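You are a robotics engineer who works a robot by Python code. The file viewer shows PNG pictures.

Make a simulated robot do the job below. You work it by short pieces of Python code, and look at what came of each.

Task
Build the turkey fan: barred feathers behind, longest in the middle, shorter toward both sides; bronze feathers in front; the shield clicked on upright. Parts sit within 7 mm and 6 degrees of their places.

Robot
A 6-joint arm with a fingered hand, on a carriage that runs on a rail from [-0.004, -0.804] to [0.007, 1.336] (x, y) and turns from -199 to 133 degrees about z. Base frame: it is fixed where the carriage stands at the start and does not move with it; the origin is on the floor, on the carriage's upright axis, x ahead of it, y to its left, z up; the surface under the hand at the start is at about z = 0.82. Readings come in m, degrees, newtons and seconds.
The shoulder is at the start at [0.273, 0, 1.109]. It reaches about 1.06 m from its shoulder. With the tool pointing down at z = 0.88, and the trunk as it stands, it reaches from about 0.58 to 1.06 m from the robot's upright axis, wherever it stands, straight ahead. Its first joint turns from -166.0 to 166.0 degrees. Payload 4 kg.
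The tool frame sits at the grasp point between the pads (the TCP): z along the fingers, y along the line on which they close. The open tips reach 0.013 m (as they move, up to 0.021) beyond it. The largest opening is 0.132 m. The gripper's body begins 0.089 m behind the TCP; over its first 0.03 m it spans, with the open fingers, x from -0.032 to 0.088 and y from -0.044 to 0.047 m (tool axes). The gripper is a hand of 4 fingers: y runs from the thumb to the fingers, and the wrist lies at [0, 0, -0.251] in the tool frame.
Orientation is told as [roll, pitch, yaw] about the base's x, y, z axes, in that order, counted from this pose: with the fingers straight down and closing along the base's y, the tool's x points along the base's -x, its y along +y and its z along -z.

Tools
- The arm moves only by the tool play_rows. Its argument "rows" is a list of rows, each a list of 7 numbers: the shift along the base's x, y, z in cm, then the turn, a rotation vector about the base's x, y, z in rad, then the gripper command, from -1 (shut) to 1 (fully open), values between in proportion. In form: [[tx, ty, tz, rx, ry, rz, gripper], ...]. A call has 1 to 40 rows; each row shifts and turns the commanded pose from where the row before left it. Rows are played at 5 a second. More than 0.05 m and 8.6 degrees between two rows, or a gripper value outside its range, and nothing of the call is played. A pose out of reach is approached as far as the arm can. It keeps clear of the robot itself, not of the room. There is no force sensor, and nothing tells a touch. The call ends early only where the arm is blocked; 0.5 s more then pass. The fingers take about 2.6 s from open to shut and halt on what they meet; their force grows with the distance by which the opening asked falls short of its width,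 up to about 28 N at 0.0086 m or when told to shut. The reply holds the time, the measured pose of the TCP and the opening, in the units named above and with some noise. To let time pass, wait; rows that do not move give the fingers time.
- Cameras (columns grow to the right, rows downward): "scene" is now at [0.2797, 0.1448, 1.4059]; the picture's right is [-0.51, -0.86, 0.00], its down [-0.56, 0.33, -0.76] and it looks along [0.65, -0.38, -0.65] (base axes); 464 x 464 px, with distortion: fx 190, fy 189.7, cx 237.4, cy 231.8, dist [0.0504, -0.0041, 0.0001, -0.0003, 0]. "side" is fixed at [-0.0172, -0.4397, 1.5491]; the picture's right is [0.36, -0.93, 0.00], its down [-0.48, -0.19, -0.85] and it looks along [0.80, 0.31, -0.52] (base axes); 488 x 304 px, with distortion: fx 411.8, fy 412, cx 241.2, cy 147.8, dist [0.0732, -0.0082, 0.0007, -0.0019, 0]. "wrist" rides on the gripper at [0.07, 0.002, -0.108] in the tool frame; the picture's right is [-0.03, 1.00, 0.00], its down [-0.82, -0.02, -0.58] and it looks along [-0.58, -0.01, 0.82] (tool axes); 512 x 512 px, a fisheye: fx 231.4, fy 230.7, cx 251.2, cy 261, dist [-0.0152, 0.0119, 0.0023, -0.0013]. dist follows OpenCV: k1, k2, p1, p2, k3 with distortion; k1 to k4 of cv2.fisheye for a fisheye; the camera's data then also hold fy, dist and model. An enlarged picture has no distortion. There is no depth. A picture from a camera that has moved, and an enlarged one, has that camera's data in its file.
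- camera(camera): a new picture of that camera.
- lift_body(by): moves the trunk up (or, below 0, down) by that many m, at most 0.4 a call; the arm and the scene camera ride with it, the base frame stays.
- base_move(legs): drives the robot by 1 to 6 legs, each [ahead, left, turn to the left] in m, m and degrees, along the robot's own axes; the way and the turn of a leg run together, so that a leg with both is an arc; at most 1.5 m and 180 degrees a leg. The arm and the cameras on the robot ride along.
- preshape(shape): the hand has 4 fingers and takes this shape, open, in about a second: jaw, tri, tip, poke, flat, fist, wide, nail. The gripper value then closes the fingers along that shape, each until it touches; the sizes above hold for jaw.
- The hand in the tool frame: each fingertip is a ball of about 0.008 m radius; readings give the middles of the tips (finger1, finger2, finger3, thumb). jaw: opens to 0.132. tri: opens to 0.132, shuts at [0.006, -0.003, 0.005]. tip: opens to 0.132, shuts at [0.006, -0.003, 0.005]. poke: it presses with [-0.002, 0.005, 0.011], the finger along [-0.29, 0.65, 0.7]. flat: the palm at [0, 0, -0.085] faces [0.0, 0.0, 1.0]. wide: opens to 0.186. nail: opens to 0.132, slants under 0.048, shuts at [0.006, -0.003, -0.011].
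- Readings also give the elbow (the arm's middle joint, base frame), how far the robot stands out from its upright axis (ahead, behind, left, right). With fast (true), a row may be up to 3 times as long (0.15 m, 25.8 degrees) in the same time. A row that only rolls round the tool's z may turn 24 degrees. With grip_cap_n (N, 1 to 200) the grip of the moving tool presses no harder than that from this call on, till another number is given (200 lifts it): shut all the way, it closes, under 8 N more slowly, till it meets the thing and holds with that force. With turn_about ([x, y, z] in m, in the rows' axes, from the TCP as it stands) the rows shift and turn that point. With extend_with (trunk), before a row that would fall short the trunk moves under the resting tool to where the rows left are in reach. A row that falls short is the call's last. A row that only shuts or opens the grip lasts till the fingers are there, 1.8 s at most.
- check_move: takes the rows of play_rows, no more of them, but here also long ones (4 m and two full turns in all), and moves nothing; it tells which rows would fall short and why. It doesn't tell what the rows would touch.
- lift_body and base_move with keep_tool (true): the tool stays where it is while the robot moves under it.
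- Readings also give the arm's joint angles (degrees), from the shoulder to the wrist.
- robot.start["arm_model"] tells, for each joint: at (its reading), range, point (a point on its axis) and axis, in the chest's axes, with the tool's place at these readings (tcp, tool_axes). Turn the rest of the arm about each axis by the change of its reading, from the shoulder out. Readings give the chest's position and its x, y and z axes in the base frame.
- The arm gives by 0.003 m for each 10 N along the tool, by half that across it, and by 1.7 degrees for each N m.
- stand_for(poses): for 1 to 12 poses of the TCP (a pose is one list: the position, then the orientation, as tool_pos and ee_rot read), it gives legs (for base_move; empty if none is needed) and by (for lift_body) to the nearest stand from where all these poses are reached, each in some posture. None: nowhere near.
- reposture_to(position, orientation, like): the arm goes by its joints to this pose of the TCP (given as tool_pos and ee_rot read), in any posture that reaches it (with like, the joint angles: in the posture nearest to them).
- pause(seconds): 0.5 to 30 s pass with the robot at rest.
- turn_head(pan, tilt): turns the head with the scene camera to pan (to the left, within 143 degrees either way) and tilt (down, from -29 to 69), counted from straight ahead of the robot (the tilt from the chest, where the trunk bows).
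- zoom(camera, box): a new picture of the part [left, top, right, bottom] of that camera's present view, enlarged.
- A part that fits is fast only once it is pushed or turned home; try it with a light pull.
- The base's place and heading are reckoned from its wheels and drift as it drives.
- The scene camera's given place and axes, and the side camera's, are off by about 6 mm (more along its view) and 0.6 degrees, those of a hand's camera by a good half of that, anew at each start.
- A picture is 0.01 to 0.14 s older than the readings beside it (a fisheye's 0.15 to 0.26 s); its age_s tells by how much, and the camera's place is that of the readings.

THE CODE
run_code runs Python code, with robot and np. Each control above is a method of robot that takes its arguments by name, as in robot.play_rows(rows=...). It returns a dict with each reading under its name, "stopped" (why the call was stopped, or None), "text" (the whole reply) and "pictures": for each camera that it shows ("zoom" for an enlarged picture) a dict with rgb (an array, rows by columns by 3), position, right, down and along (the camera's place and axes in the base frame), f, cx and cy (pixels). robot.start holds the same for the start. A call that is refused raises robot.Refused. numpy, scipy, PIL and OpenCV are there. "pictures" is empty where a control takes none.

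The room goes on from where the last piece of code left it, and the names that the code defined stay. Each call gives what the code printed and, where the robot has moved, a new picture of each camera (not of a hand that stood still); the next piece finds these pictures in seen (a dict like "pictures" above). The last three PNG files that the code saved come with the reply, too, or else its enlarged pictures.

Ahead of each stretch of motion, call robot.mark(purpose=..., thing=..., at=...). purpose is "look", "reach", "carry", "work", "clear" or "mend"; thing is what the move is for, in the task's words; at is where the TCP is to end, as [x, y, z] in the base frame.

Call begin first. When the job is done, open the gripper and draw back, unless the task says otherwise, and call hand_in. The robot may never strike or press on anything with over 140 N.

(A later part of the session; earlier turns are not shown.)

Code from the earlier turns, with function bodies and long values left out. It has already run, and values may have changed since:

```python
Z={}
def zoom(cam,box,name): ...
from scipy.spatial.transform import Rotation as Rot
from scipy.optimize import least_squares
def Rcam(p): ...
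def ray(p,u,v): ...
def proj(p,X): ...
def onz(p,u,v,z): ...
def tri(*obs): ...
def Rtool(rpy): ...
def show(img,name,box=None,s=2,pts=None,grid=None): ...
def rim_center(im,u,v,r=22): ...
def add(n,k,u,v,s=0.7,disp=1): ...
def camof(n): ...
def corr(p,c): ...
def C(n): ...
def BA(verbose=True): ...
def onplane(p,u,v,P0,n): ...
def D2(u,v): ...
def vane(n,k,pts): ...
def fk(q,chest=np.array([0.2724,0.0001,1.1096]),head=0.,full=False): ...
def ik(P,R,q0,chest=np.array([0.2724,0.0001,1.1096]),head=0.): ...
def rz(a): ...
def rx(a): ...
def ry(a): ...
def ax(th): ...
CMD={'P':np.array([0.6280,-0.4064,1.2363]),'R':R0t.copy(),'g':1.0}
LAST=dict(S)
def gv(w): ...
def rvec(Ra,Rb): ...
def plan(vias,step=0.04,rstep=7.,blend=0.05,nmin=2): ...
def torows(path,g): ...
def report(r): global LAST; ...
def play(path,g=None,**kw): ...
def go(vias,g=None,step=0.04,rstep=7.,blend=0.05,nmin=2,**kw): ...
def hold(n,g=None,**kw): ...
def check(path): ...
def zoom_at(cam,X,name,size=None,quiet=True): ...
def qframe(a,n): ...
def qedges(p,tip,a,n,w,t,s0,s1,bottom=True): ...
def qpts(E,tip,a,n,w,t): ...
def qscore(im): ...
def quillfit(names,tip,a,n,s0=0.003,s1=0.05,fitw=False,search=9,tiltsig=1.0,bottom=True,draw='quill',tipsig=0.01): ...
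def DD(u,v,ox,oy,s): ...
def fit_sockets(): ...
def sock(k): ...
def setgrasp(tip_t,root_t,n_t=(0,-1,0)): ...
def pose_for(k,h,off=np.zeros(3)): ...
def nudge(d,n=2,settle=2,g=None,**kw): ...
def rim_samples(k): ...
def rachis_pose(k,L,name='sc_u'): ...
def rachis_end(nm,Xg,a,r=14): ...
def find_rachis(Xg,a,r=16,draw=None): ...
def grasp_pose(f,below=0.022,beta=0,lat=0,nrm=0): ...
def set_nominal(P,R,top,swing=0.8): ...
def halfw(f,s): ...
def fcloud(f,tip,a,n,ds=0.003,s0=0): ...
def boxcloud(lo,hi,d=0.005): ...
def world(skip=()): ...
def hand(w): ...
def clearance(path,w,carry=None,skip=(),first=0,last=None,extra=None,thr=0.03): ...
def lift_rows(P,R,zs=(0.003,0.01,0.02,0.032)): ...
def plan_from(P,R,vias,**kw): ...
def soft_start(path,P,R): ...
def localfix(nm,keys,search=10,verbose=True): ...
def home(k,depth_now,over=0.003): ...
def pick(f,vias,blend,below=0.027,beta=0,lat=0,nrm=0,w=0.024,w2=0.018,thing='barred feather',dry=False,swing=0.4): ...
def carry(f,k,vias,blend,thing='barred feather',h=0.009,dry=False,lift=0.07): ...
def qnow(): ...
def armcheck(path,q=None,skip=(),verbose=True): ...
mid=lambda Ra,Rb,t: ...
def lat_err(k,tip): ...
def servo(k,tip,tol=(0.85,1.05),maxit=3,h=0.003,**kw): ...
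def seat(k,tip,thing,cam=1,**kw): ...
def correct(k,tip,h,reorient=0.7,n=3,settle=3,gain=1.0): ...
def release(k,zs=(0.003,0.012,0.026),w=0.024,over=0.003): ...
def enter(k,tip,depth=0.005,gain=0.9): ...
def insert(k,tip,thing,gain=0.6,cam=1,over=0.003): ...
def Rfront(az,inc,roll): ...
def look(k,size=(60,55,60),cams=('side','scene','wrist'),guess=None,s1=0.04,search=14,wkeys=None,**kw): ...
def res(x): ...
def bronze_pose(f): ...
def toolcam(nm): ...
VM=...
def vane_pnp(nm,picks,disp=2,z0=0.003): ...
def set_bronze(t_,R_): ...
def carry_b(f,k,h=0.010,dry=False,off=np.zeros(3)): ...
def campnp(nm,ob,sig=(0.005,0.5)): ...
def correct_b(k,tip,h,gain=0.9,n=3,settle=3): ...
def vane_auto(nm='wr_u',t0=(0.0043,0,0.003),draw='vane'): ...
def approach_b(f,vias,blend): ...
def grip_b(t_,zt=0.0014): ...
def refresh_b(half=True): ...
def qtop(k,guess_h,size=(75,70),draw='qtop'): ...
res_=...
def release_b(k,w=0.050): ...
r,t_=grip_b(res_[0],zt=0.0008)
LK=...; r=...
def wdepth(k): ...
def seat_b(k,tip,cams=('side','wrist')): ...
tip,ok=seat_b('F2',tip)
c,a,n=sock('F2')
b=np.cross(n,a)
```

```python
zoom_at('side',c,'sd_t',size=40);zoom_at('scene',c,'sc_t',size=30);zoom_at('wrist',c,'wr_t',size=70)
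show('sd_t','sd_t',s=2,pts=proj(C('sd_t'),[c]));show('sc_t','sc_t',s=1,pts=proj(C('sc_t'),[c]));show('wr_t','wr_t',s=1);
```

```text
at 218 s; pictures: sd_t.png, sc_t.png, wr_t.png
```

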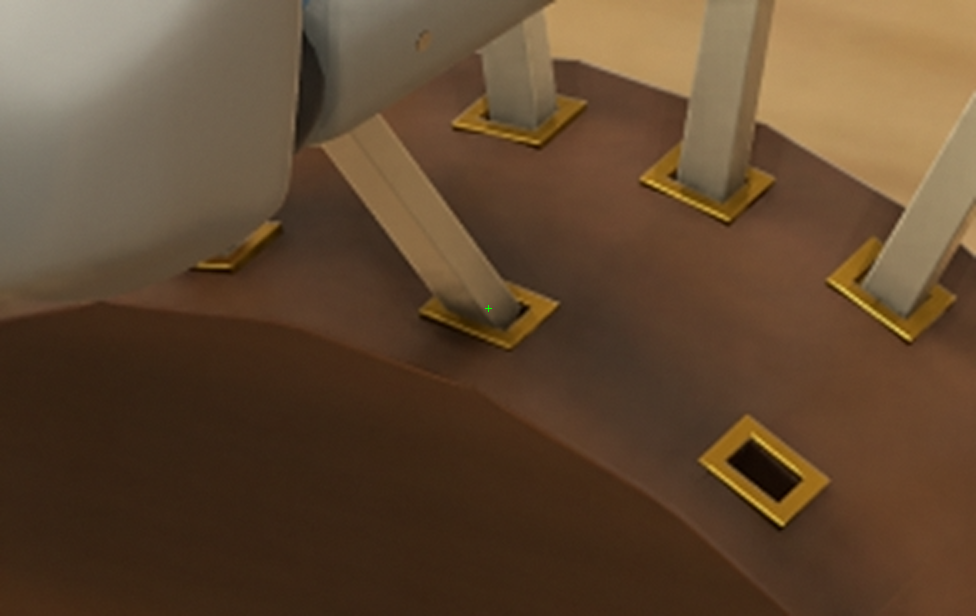

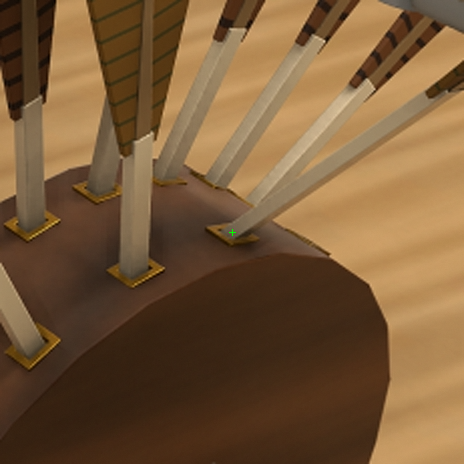

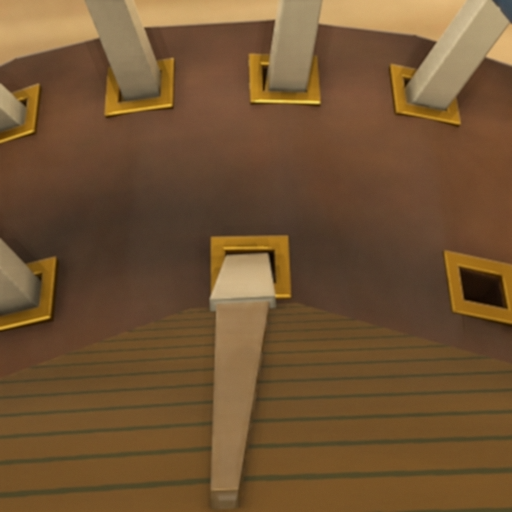

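```python
def pnp2(nm,picks,x0,disp=2):
    """picks: name -> pixel; a trailing ' marks the front face, else the back face"""
    tc=toolcam(nm);ks=list(picks)
    M=np.array([[*(VM[k.rstrip("'")] if k.rstrip("'") in VM else (-0.0831,0)),0 if k.endswith("'") else (0.0033 if k[0]=='q' else 0.0025)] for k in ks]);uv=(np.array([picks[k] for k in ks])+.5)/disp-.5
    f=lambda x:(proj(tc,M@Rot.from_rotvec(x[3:]).as_matrix().T+x[:3])-uv).ravel()
    s=least_squares(f,x0,x_scale=[1e-3]*3+[1e-2]*3,loss='soft_l1');R=Rot.from_rotvec(s.x[3:]).as_matrix()
    print('shaft end mm',(s.x[:3]*1000).round(1),'rot deg',np.degrees(s.x[3:]).round(1),'res',f(s.x).round(0));return s.x[:3],R
t_,R_=pnp2('wr_u',{'tL':(298,585),'tR':(662,567),'sL':(171,497),'sR':(809,464),'bL':(226,433),'bR':(766,407),'re':(496,401),'q':(502,312),"tL'":(294,654),"tR'":(671,637),"sL'":(163,543),"sR'":(820,513)},[0.01,0,-0.07,0,0.52,0])
for s in(0.0306,0.02,0,-0.083,-0.161): print(s,(t_+R_@[s,0,0.00125]).round(4))
tc=toolcam('wr_t');tmp=Z['wr_t'];localfix('wr_t',['F3','B3','B4','F2'],search=36);uv=proj(C('wr_t'),c)[0];o,d=ray(tc,*uv);Z['wr_t']=tmp
print('mouth by the commanded pose',CMD['R'].T@(c-CMD['P']),'ray',[(o+d*L).round(4) for L in(0.205,0.21,0.215,0.22)])
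X,e=tri((C('sd_u'),*D2(548,456)),(C('sc_u'),*D2(300,606)));
qt=onplane(C('sc_t'),431,95,c,b);print('quill top by scene',qt-c,np.linalg.norm(qt-c),np.degrees(np.arctan2((qt-c)@n,(qt-c)@a)))
# palm edge in the wrist picture, on the plane x=0.033 / z=-0.087
tc=toolcam('wr_u')
for v in(500,620): print(onplane(tc,*D2(500,v),np.array([0,0,-0.086]),np.array([0,0,1.])),onplane(tc,*D2(500,v),np.array([0.03,0,0]),np.array([1.,0,0])))
```

```text
shaft end mm [ 11.8  -0.6 -85.1] rot deg [ 1.7 33.2 -0.8] res [-2. -2.  3. -2.  2. -3. -2. -1.  2. -0. -3. -0. -0. -1.  0.  2. -3.  8.  4.  7.  2.  3. -2.  2.]
0.0306 [ 0.0381 -0.0008 -0.1008]
0.02 [ 0.0292 -0.0007 -0.095 ]
0 [ 0.0125 -0.0006 -0.084 ]
-0.083 [-0.057  -0.0002 -0.0386]
-0.161 [-0.1222  0.0003  0.0041]
wr_t rims 4 shift [-2.1  32.77] score 50 | mouth by the commanded pose [-0.1119  0.0007  0.0042] ray [array([-0.1089,  0.0008, -0.0015]), array([-0.1132,  0.0008,  0.0011]), array([-0.1175,  0.0008,  0.0036]), array([-0.1219,  0.0008,  0.0062])]
quill top by scene [-0.0375 -0.0109  0.0567] 0.06885600573930387 32.91091150731939
[-0.0011 -0.0005 -0.086 ] [ 0.03   -0.0002 -0.095 ]
[-0.0513 -0.0014 -0.086 ] [ 0.03   -0.0002 -0.0995]
at 218 s; pictures: none, as the robot has not moved
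```

```python
Cc=np.array([0.019,0,-0.101])
def pitch_about(pt,deg,n):
    P,R=CMD['P'].copy(),CMD['R'].copy();W=P+R@pt;w=np.minimum(1,np.minimum(np.arange(1,n+1),np.arange(n,0,-1))/2.5);out=[]
    for s in np.cumsum(w)/w.sum():
        Ri=R@ry(-deg*s);out.append((W-Ri@pt,Ri))
    return out
path=pitch_about(Cc,26,11)
o=clearance(path,0.018,skip=('Q2',));armcheck(path,skip=('Q2',));rr=check(path)
if rr['text'].startswith('every row'):
    robot.mark(purpose='mend',thing='bronze feather',at=path[-1][0].tolist())
    r=play(path+[path[-1]]*3,[-1]*2+[gv(0.018)]*12);print(r['fingertips'])
    zoom('wrist',[110,215,400,470],'wr_u');zoom_at('side',c+a*0.05+n*0.035,'sd_u',size=75);zoom_at('scene',c+a*0.05+n*0.035,'sc_u',size=55)
    show('wr_u','wr_u',s=2);show('sd_u','sd_u',s=2);show('sc_u','sc_u',s=2)
```

```text
rows 11 clearances mm {'hand-R2': (np.float64(21.2), 0), 'hand-R6': (np.float64(20.5), 0), 'hand-Q1': (np.float64(14.7), 0)}
arm clearance (np.float64(0.127), np.str_('Q1'), 0) wall 0.459 table 0.197 limit margin [ 97.  80.  29.  53.  36. 115.] max step [0. 1. 0. 3. 3. 2.]
every row is in reach
fingertips at the last pose, as now bent (base frame): [[0.71, 0.113, 1.055], [0.694, 0.121, 1.024], [0.694, 0.131, 1.026], [0.71, 0.124, 1.057]]
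t=220.4 stop None pos [0.6976, 0.1218, 1.0431] err mm [0.  0.6 2.4] rot err [ 0.09 -0.04  0.08] w 0.0187 q [66.9, 32.2, 0.0, 114.7, 89.5, 58.5, -40.3]
[[0.0183, 0.0164, 0.0046], [-0.0183, 0.0181, 0.005], [-0.0176, -0.0167, 0.0055], [0.0177, -0.0163, 0.0052]]
wr_u (512, 512, 3) {'position': array([0.633 , 0.0996, 1.1504]), 'right': array([-0.0172, -0.9771, -0.2121]), 'down': array([-0.8831,  0.1143, -0.4551]), 'along': array([ 0.4689,  0.1795, -0.8648]), 'f': 228.2, 'cx': 245.6, 'cy': 95.4, 'age_s': 0.233}
at 220 s; pictures: scene, wrist, side, wr_u.png, sd_u.png, sc_u.png
```

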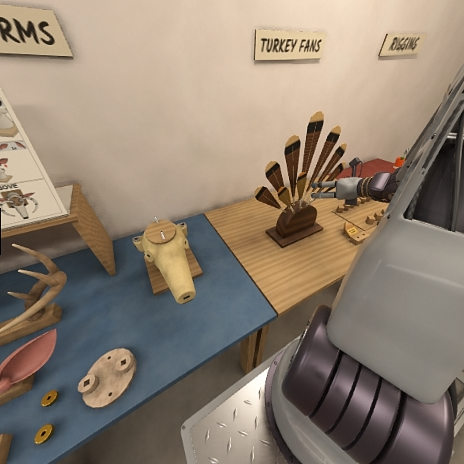

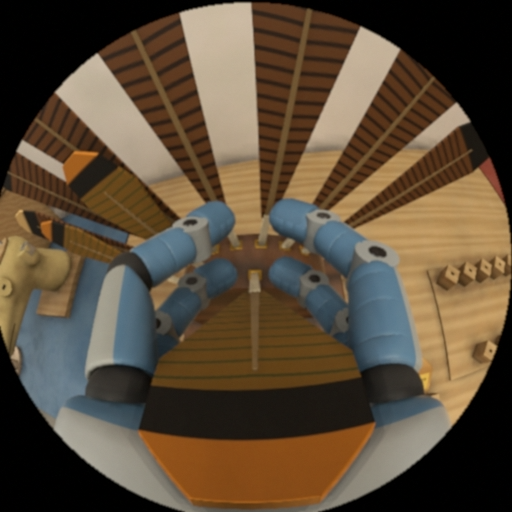

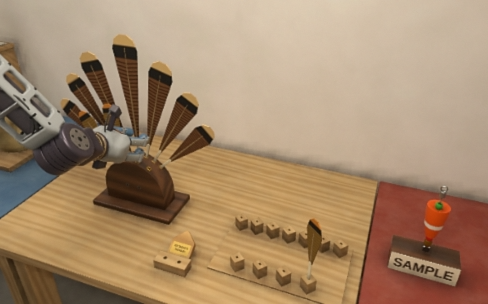

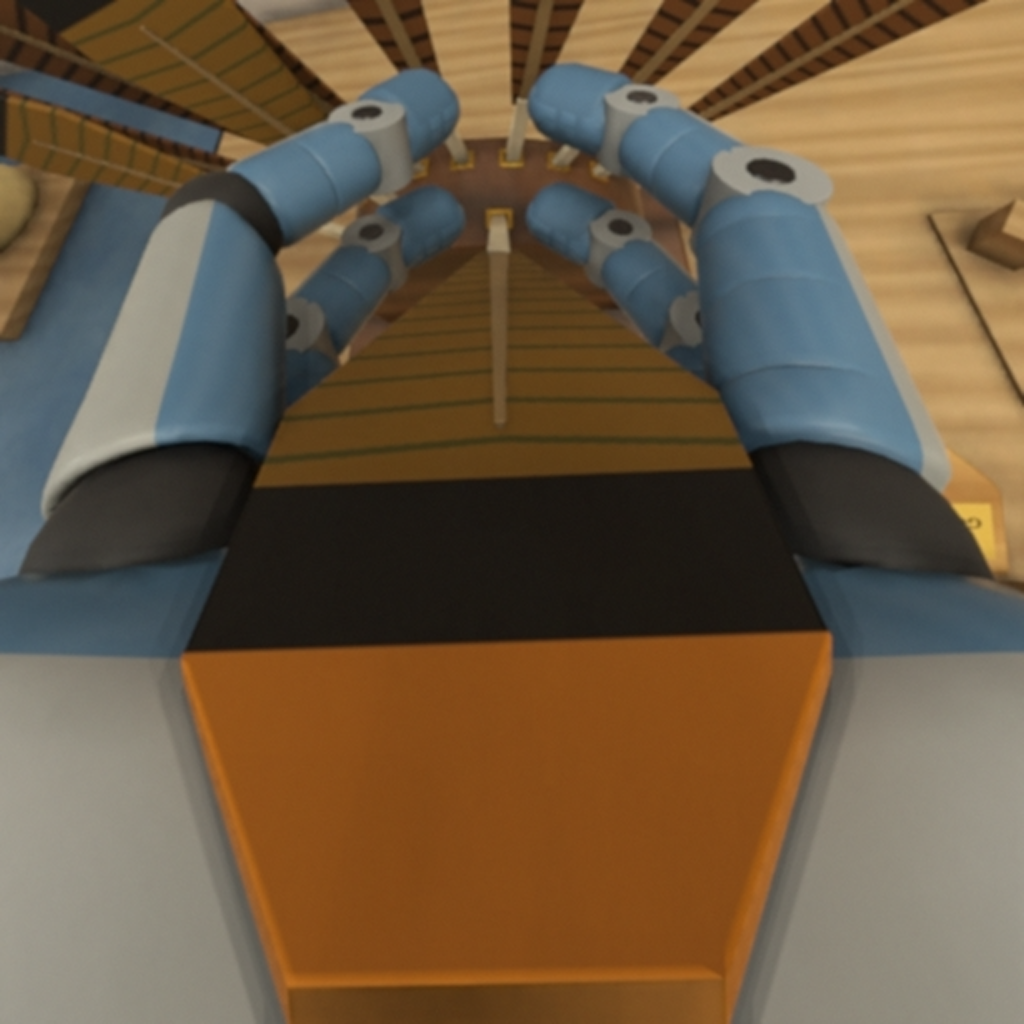

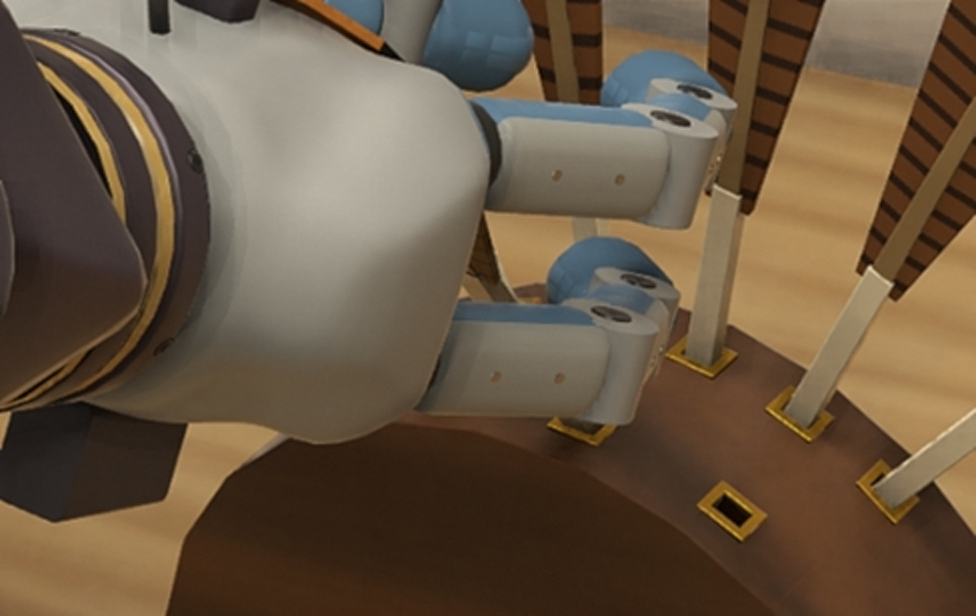

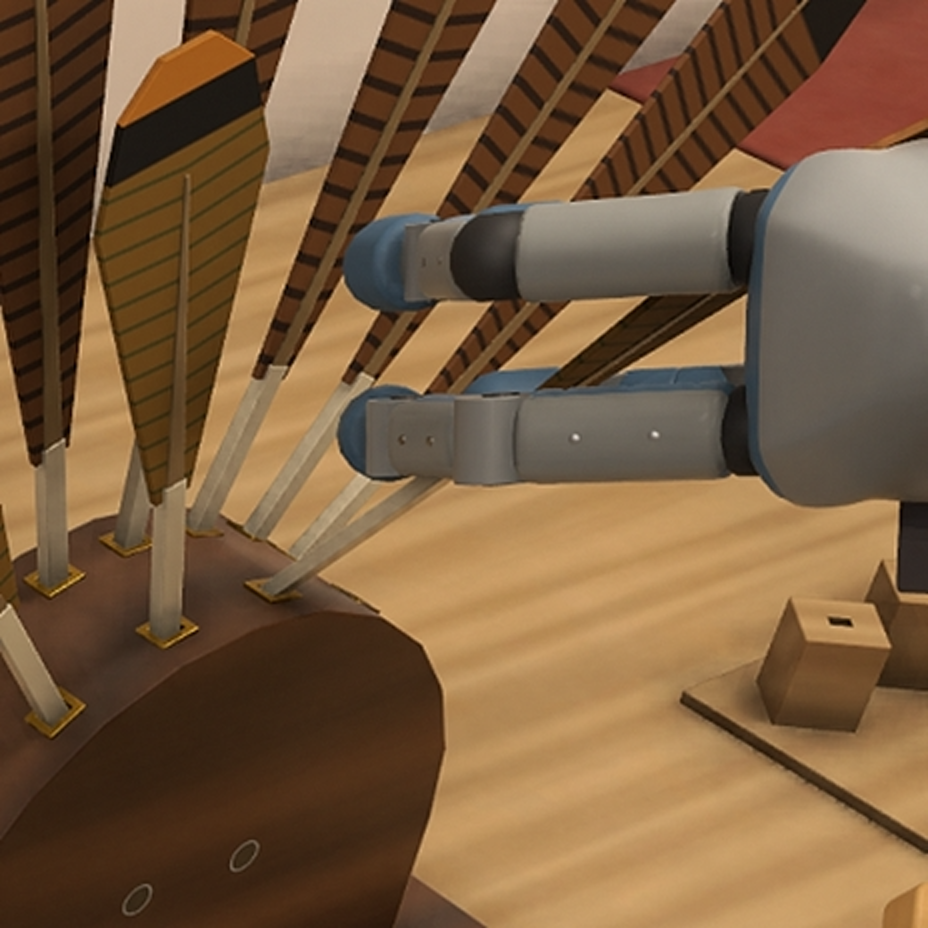

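```python
t_,R_=pnp2('wr_u',dict(tL=(288,983),tR=(724,979),sL=(183,654),sR=(829,632),bL=(254,488),bR=(752,468),wL=(285,410),wR=(720,392),re=(500,424),q=(499,252)),x0=[0.02,0,-0.08,0,1.03,0])
print(t_,R_)
c,a,n=sock('F2')
zoom_at('scene',c+a*0.05+n*0.05,'sc_u',size=130);zoom_at('side',c+a*0.05+n*0.05,'sd_u',size=130)
show('sc_u','a',s=2);show('sd_u','b',s=2);show('wr_u','c',s=2)
```

```text
shaft end mm [ 20.4   0.1 -83.4] rot deg [ 1.3 58.8 -1. ] res [-2.  1.  1.  0.  4. -5. -4. -3.  3. -1. -3. -0.  3.  1. -3.  1.  0.  1.  0. -0.]
[ 0.0204  0.0001 -0.0834] [[ 0.5174  0.0261  0.8554]
 [-0.0043  0.9996 -0.0279]
 [-0.8558  0.0107  0.5173]]
at 220 s; pictures: a.png, b.png, c.png
```

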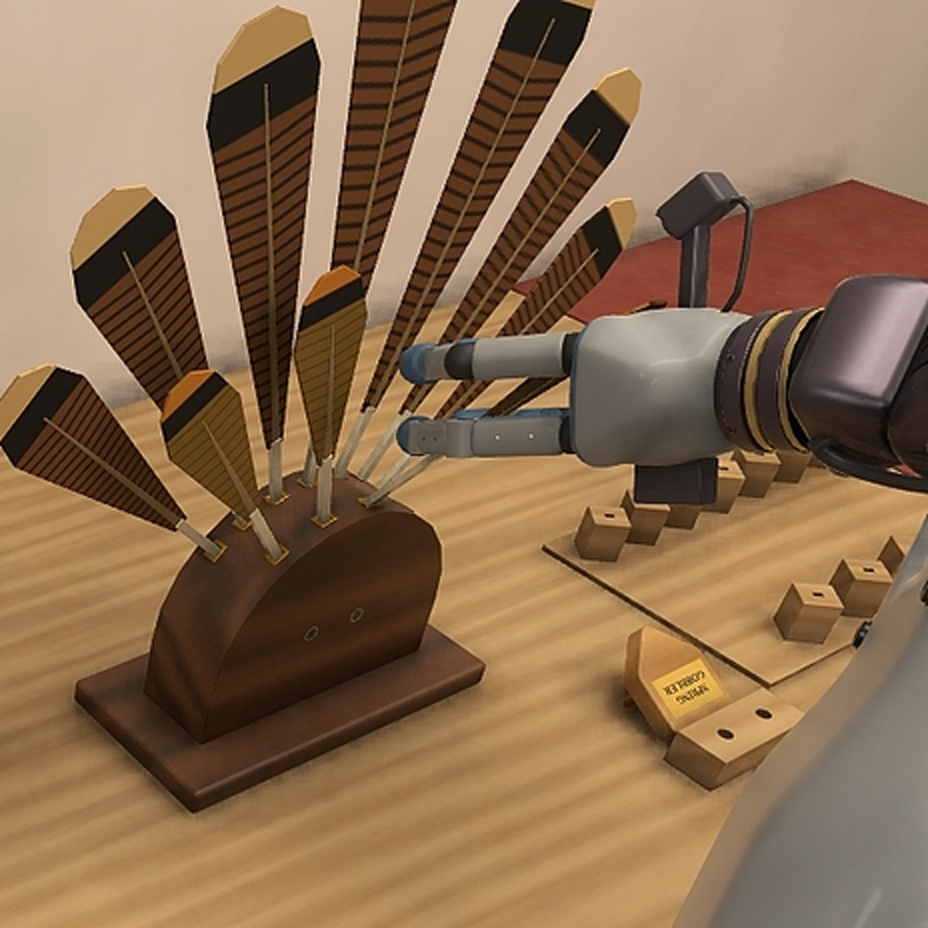

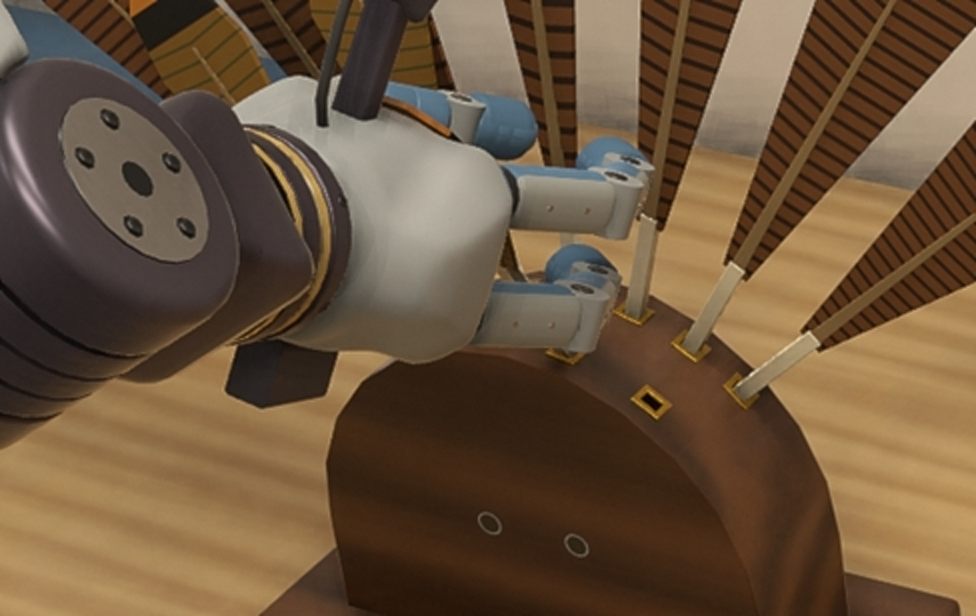

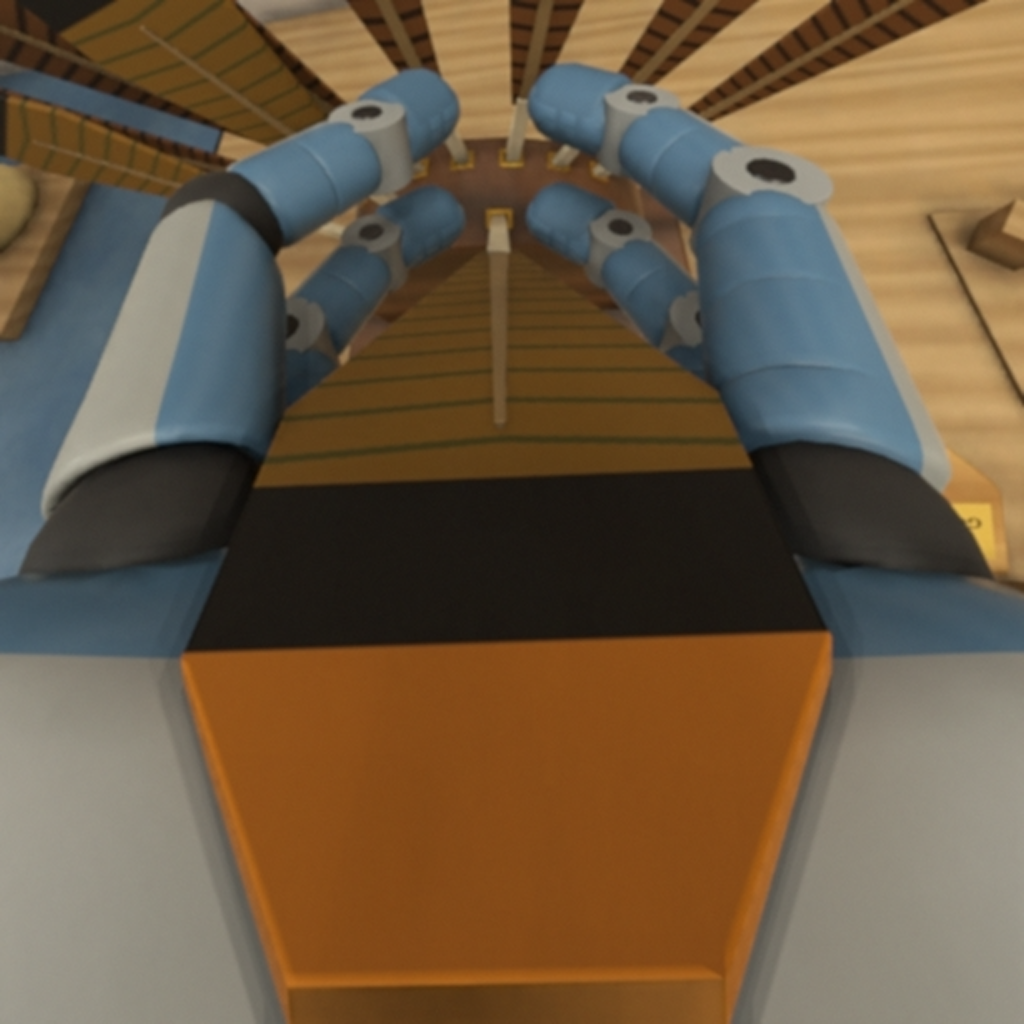

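```python
c,a,n=sock('F2')
zoom_at('scene',c+a*0.03+n*0.025,'sc_t',size=50);zoom_at('wrist',c+a*0.0,'wr_t',size=70)
localfix('sc_t',['F0','F1','B2','B1'],search=5)
Pm=np.array(LAST['tool_pos']);Rm=CMD['R']
def f2w(M,t_,R_,P,R): return (np.atleast_2d(M)@R_.T+t_)@R.T+P
pts=f2w([[-0.160,0,0.0013],[-0.13,0,0.0013],[-0.10,0,0.0013],[-0.083,0,0.0013]],t_,R_,Pm,Rm)
print(pts, (pts[0]-c)*1000)
show('sc_t','a',s=2,pts=proj(C('sc_t'),np.vstack([pts,c])));show('wr_t','b',s=2)
```

```text
sc_t rims 3 shift [0.29 0.07] score 27 | [[0.7184 0.1358 0.9653]
 [0.7025 0.1313 0.9903]
 [0.6865 0.1267 1.0153]
 [0.6775 0.1241 1.0295]] [-0.9441  2.2908 -6.615 ]
at 220 s; pictures: a.png, b.png
```

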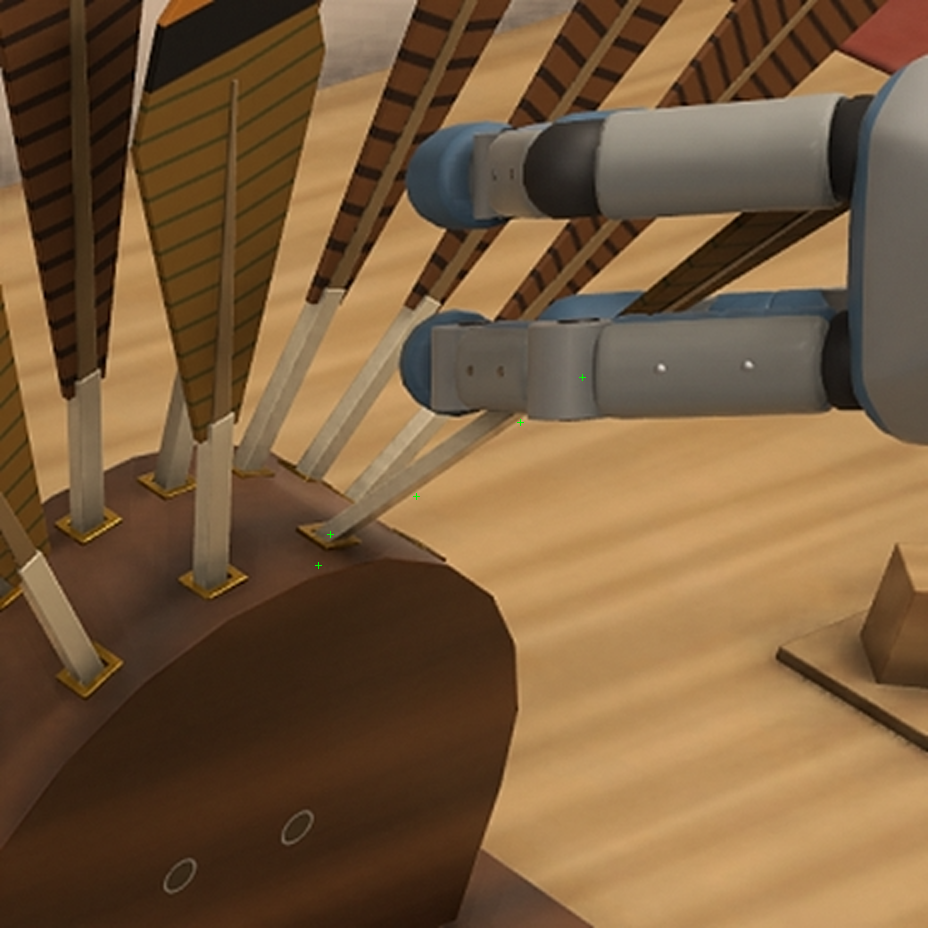

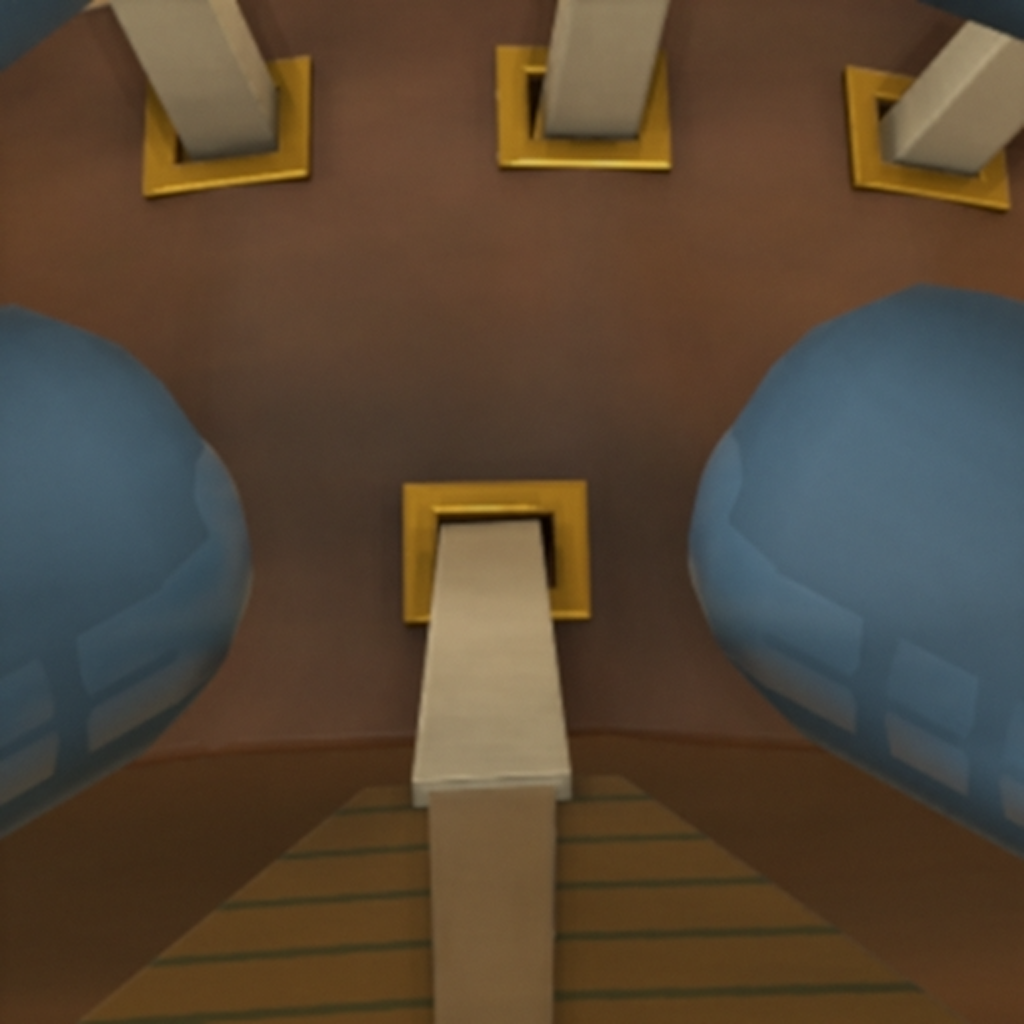

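```python
print(Cc)
path=pitch_about(Cc,5.7,5);path+=[path[-1]]*3
clearance(path,0.018,skip=('Q2',),thr=0.02);armcheck(path,skip=('Q2',));check(path)
robot.mark(purpose='mend',thing='bronze feather',at=path[-1][0].tolist())
r=play(path);print(r['fingertips'])
zoom_at('scene',c+a*0.04+n*0.03,'sc_t',size=50)
zoom('wrist',[131,130,371,370],'wr_u')
show('sc_t','a',s=2);show('wr_u','b',s=2)
```

```text
[ 0.019  0.    -0.101]
rows 8 clearances mm {}
arm clearance (np.float64(0.13), np.str_('Q1'), 2) wall 0.457 table 0.233 limit margin [ 97.  86.  32.  75.  57. 132.] max step [0. 0. 0. 2. 1. 2.]
every row is in reach
fingertips at the last pose, as now bent (base frame): [[0.705, 0.103, 1.044], [0.685, 0.109, 1.014], [0.686, 0.143, 1.02], [0.705, 0.137, 1.05]]
t=222.1 stop None pos [0.6924, 0.1218, 1.0334] err mm [ 1.4 -0.9  0.4] rot err [-0.06 -0.21 -0.07] w 0.0187 q [66.4, 31.2, 0.0, 113.6, 83.4, 54.8, -35.0]
[[0.0183, 0.0164, 0.0046], [-0.0183, 0.0181, 0.005], [-0.0176, -0.0167, 0.0055], [0.0177, -0.0163, 0.0052]]
wr_u (512, 512, 3) {'position': array([0.6377, 0.0997, 1.148 ]), 'right': array([-0.022 , -0.9778, -0.2086]), 'down': array([-0.9233,  0.0998, -0.3709]), 'along': array([ 0.3834,  0.1844, -0.9049]), 'f': 389.5, 'cx': 256.4, 'cy': 284.5, 'age_s': 0.24}
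at 222 s; pictures: scene, wrist, side, wr_u.png, a.png, b.png
```

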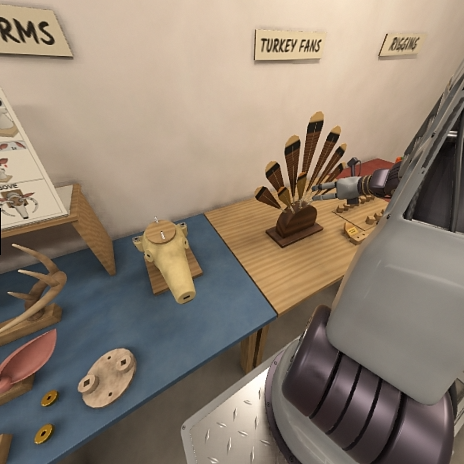

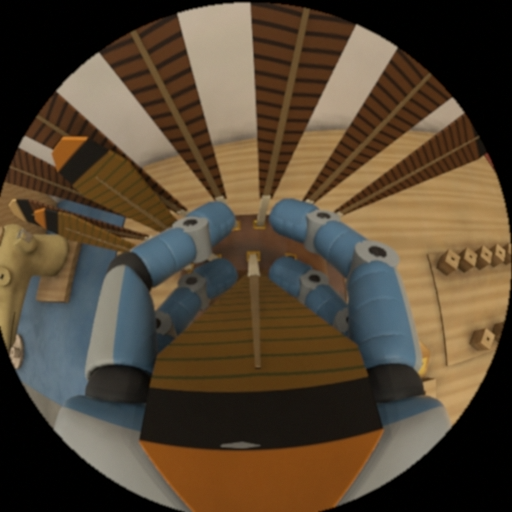

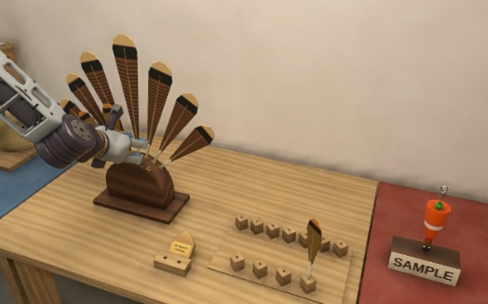

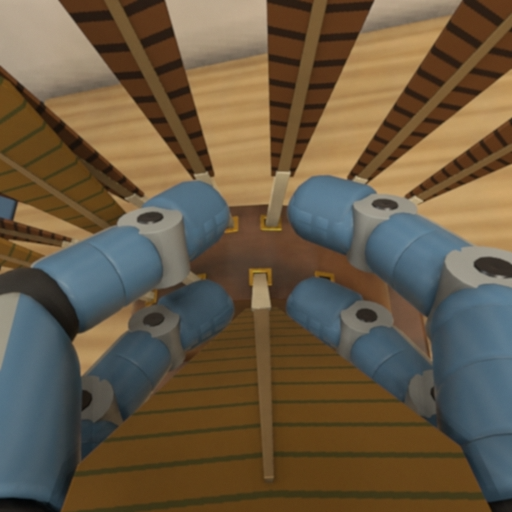

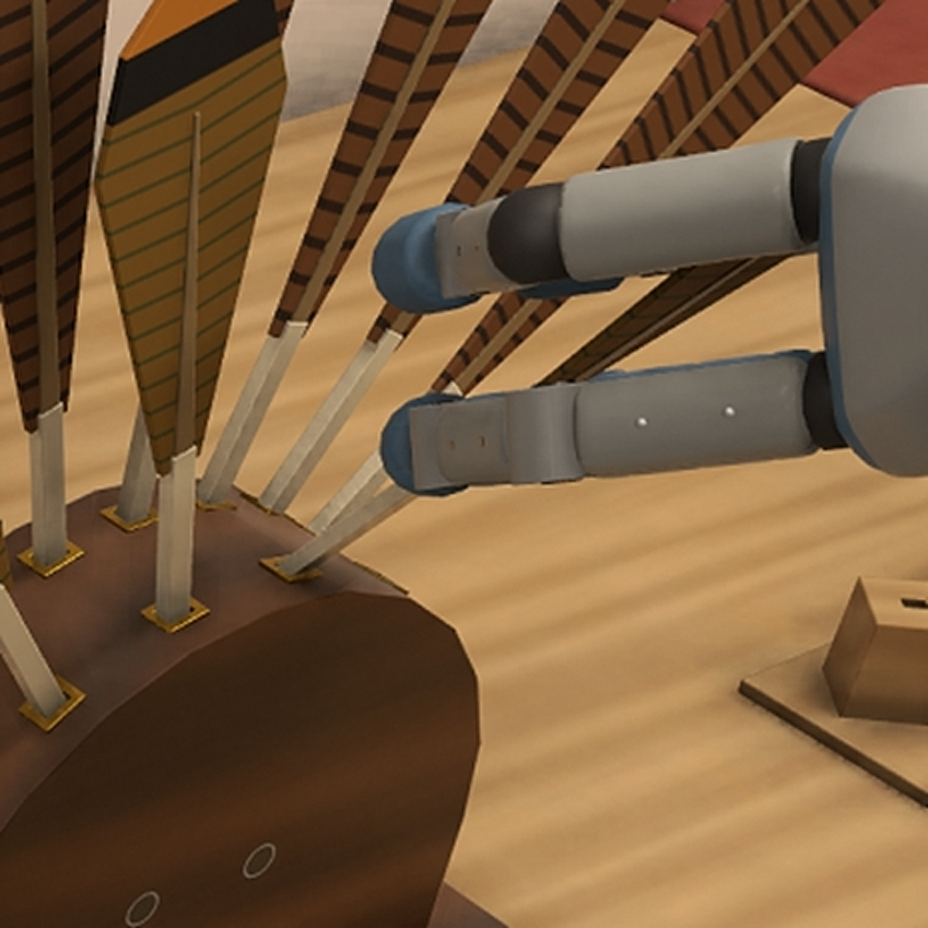

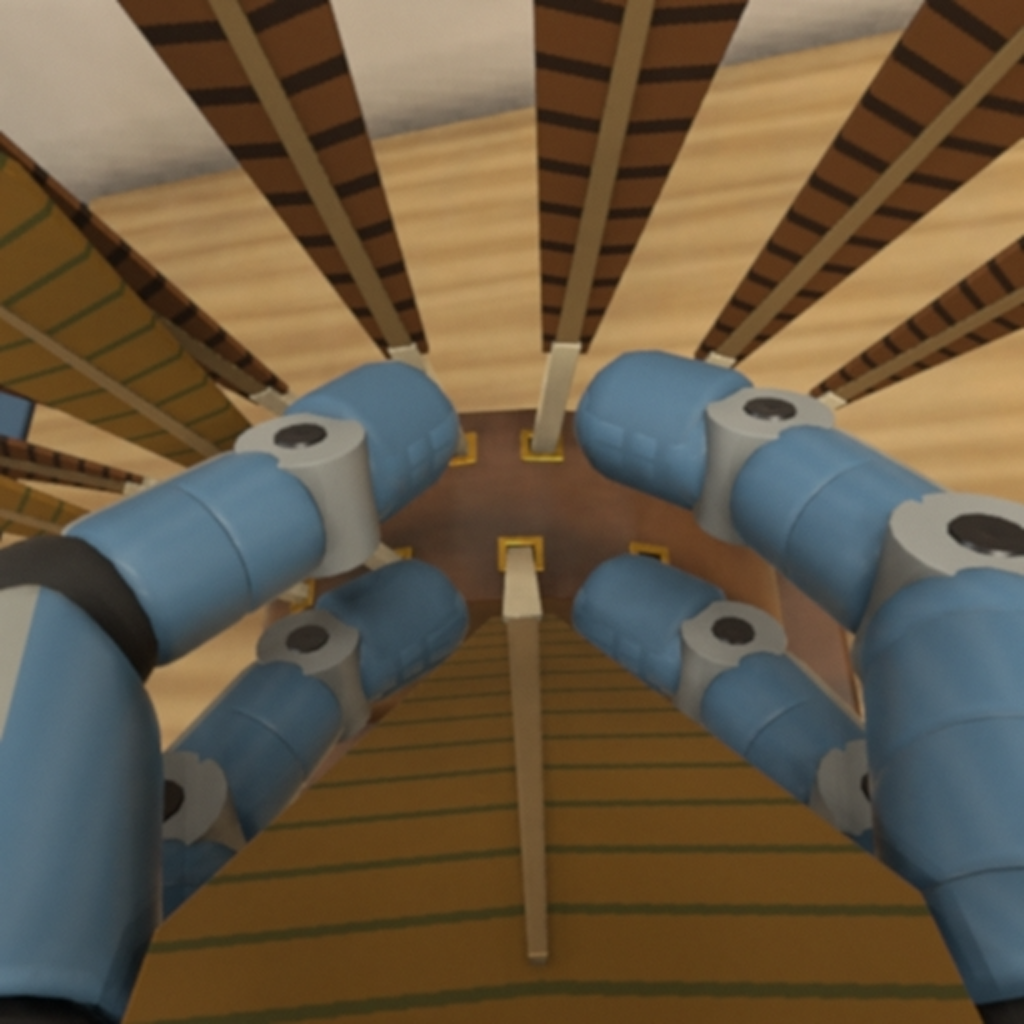

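```python
Z['wr_a']=Z['wr_u']
zoom('wrist',[120,235,400,512],'wr_u');show('wr_u','b',s=2)
zoom('wrist',[223,237,283,297],'wr_t');show('wr_t','a',s=2)
```

```text
wr_u (512, 512, 3) {'position': array([0.6377, 0.0997, 1.148 ]), 'right': array([-0.022 , -0.9778, -0.2086]), 'down': array([-0.9233,  0.0998, -0.3709]), 'along': array([ 0.3834,  0.1844, -0.9049]), 'f': 119.4, 'cx': 255.8, 'cy': 255.8, 'age_s': 0.24}
wr_t (512, 512, 3) {'position': array([0.6377, 0.0997, 1.148 ]), 'right': array([-0.022 , -0.9778, -0.2086]), 'down': array([-0.9233,  0.0998, -0.3709]), 'along': array([ 0.3834,  0.1844, -0.9049]), 'f': 1910.0, 'cx': 240.7, 'cy': 204.6, 'age_s': 0.24}
at 222 s; pictures: b.png, wr_t.png, a.png
```

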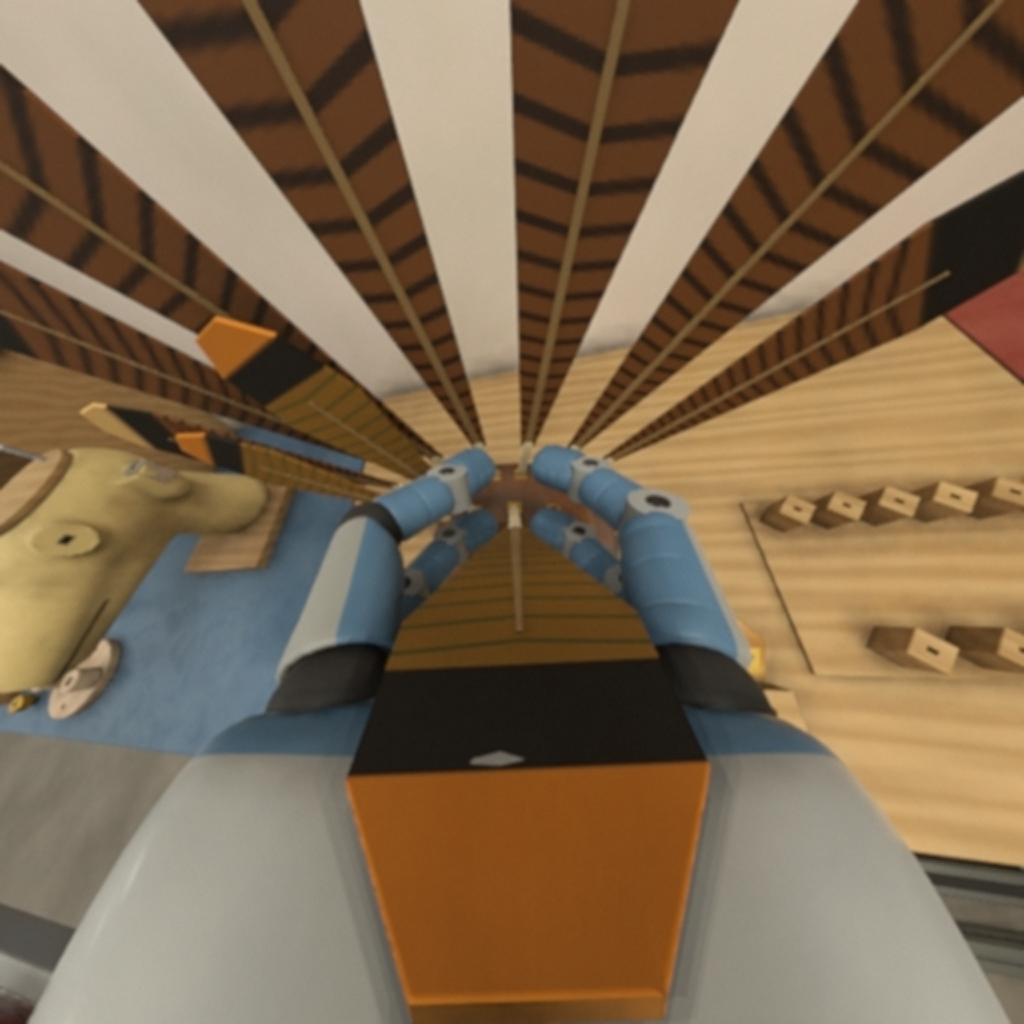

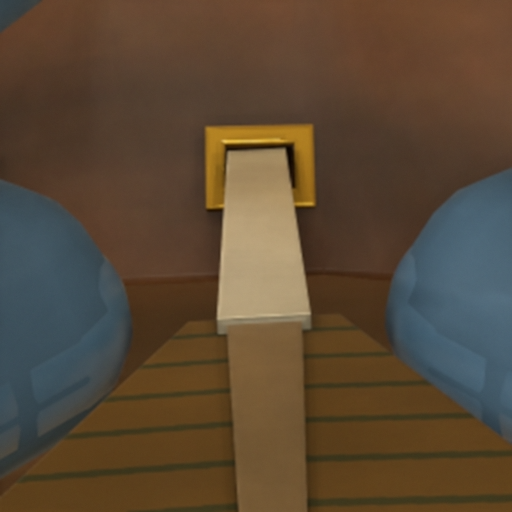

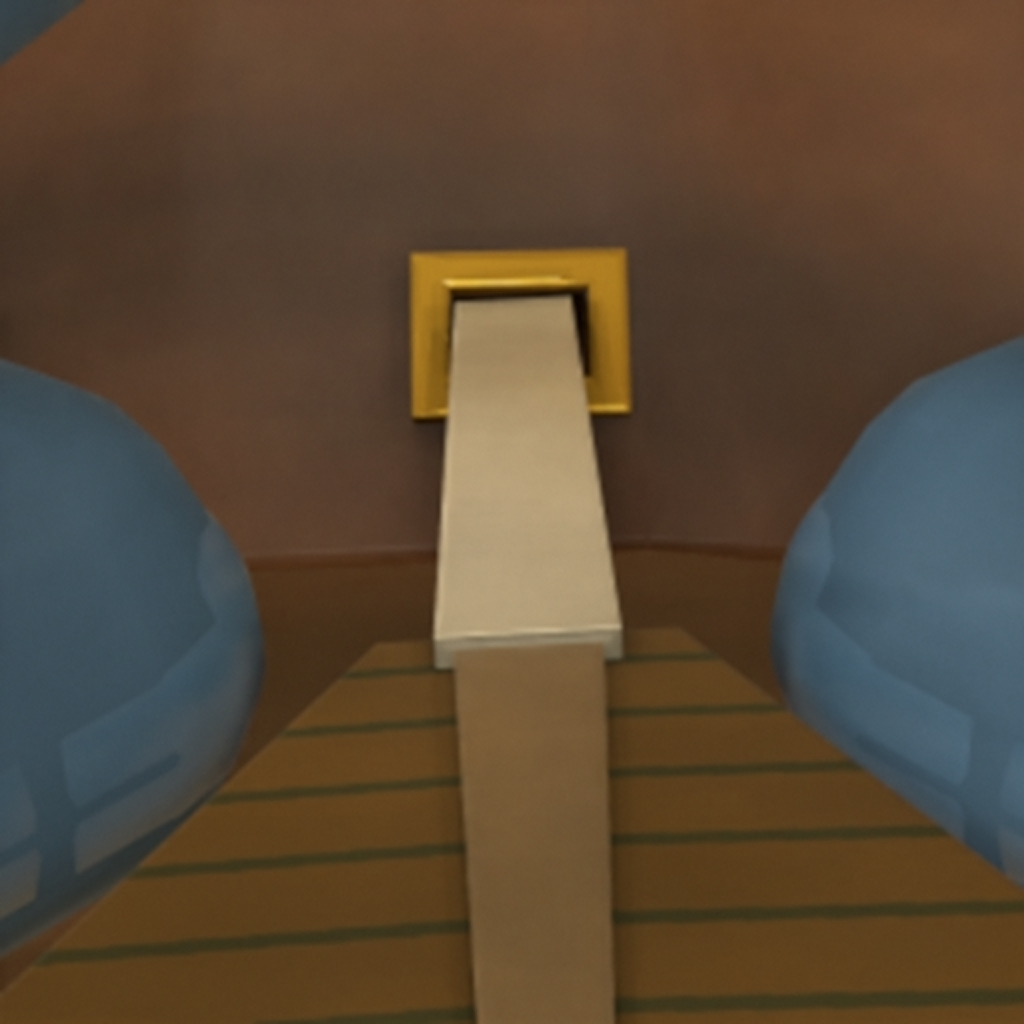

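```python
def pnpm(obs,x0):
    def f(x):
        R=Rot.from_rotvec(x[3:]).as_matrix();o=[]
        for nm,M,uv,sg in obs: o.append((proj(toolcam(nm),R@np.array(M)+x[:3])[0]-((np.array(uv)+.5)/2-.5))/sg)
        return np.concatenate(o)
    s=least_squares(f,x0,x_scale=[1e-3]*3+[1e-2]*3,loss='soft_l1');print((s.x[:3]*1000).round(1),np.degrees(s.x[3:]).round(1),f(s.x).round(1));return s.x[:3],Rot.from_rotvec(s.x[3:]).as_matrix()
ob=[('wr_u',[*VM[k],0.0025],uv,1.5) for k,uv in dict(tL=(412,1001),tR=(664,993),sL=(351,776),sR=(706,762),bL=(386,671),bR=(659,658),re=(519,630)).items()]
ob+=[('wr_t',M,uv,2) for M,uv in [([-.1600,-.003,.0033],(455,302)),([-.1600,.003,.0033],(571,296)),([-.082,-.003,.0033],(435,637)),([-.082,.003,.0033],(621,628)),([-.0858,-.005,.0025],(376,645)),([-.0858,.005,.0025],(683,628))]]
t_,R_=pnpm(ob,[0.02,0,-0.08,0,1.1,0])
for ft in LAST['fingertips']: print((R_.T@(np.array(ft)-t_)*1000).round(1))
tc=toolcam('wr_t')
print(proj(tc,np.array([[-0.0176,-0.0087,0.0055],[-0.0183,0.0101,0.005]]))*2)
for uv in [(263,655),(773,635)]:
    X=onplane(tc,uv[0]/2,uv[1]/2,np.array([-0.018,0,0]),np.array([1.,0,0]));print(X,(R_.T@(X-t_)*1000).round(1))
```

```text
[ 22.3   0.8 -83.8] [ 1.9 64.8 -0.6] [-0.4  0.4  0.3  0.4  0.6 -1.1 -1.2 -1.3  1.2 -0.4 -1.4 -0.1  0.3  0.9  0.2  0.  -0.3 -0.   0.3  0.9 -0.1  0.7  0.9 -1.  -1.4 -0.6]
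[-81.5  17.4  33.5]
[-97.5  18.2   0.5]
[-97.9 -16.6   2.4]
[-82.6 -15.3  34.2]
[[291.9267 578.5289]
 [805.527  591.4322]]
[-0.018  -0.0096  0.0015] [-94.5  -9.6   0.2]
[-0.018   0.0087  0.0021] [-94.8   8.8  -0.1]
at 222 s; pictures: none, as the robot has not moved
```

```python
robot.mark(purpose='mend',thing='bronze feather',at=CMD['P'].tolist())
r=hold(2,gv(0.002),grip_cap_n=4);print(r['fingertips'])
zoom('wrist',[223,237,283,297],'wr_t');show('wr_t','a',s=2)
zoom('wrist',[131,130,371,370],'wr_a')
```

```text
t=223.6 stop None pos [0.6924, 0.1217, 1.0334] err mm [ 1.4 -1.   0.4] rot err [-0.11 -0.19 -0.16] w 0.0003 q [66.4, 31.2, 0.0, 113.6, 83.5, 54.8, -35.0]
[[0.0177, 0.005, 0.0049], [-0.018, 0.0087, 0.0044], [-0.0189, -0.0099, 0.005], [0.0183, -0.0071, 0.0045]]
wr_t (512, 512, 3) {'position': array([0.6377, 0.0997, 1.148 ]), 'right': array([-0.0224, -0.9779, -0.208 ]), 'down': array([-0.9232,  0.1   , -0.371 ]), 'along': array([ 0.3836,  0.1837, -0.905 ]), 'f': 1910.0, 'cx': 240.7, 'cy': 204.6, 'age_s': 0.213}
wr_a (512, 512, 3) {'position': array([0.6377, 0.0997, 1.148 ]), 'right': array([-0.0224, -0.9779, -0.208 ]), 'down': array([-0.9232,  0.1   , -0.371 ]), 'along': array([ 0.3836,  0.1837, -0.905 ]), 'f': 389.5, 'cx': 256.4, 'cy': 284.5, 'age_s': 0.213}
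at 224 s; pictures: scene, wrist, side, wr_t.png, a.png, wr_a.png
```

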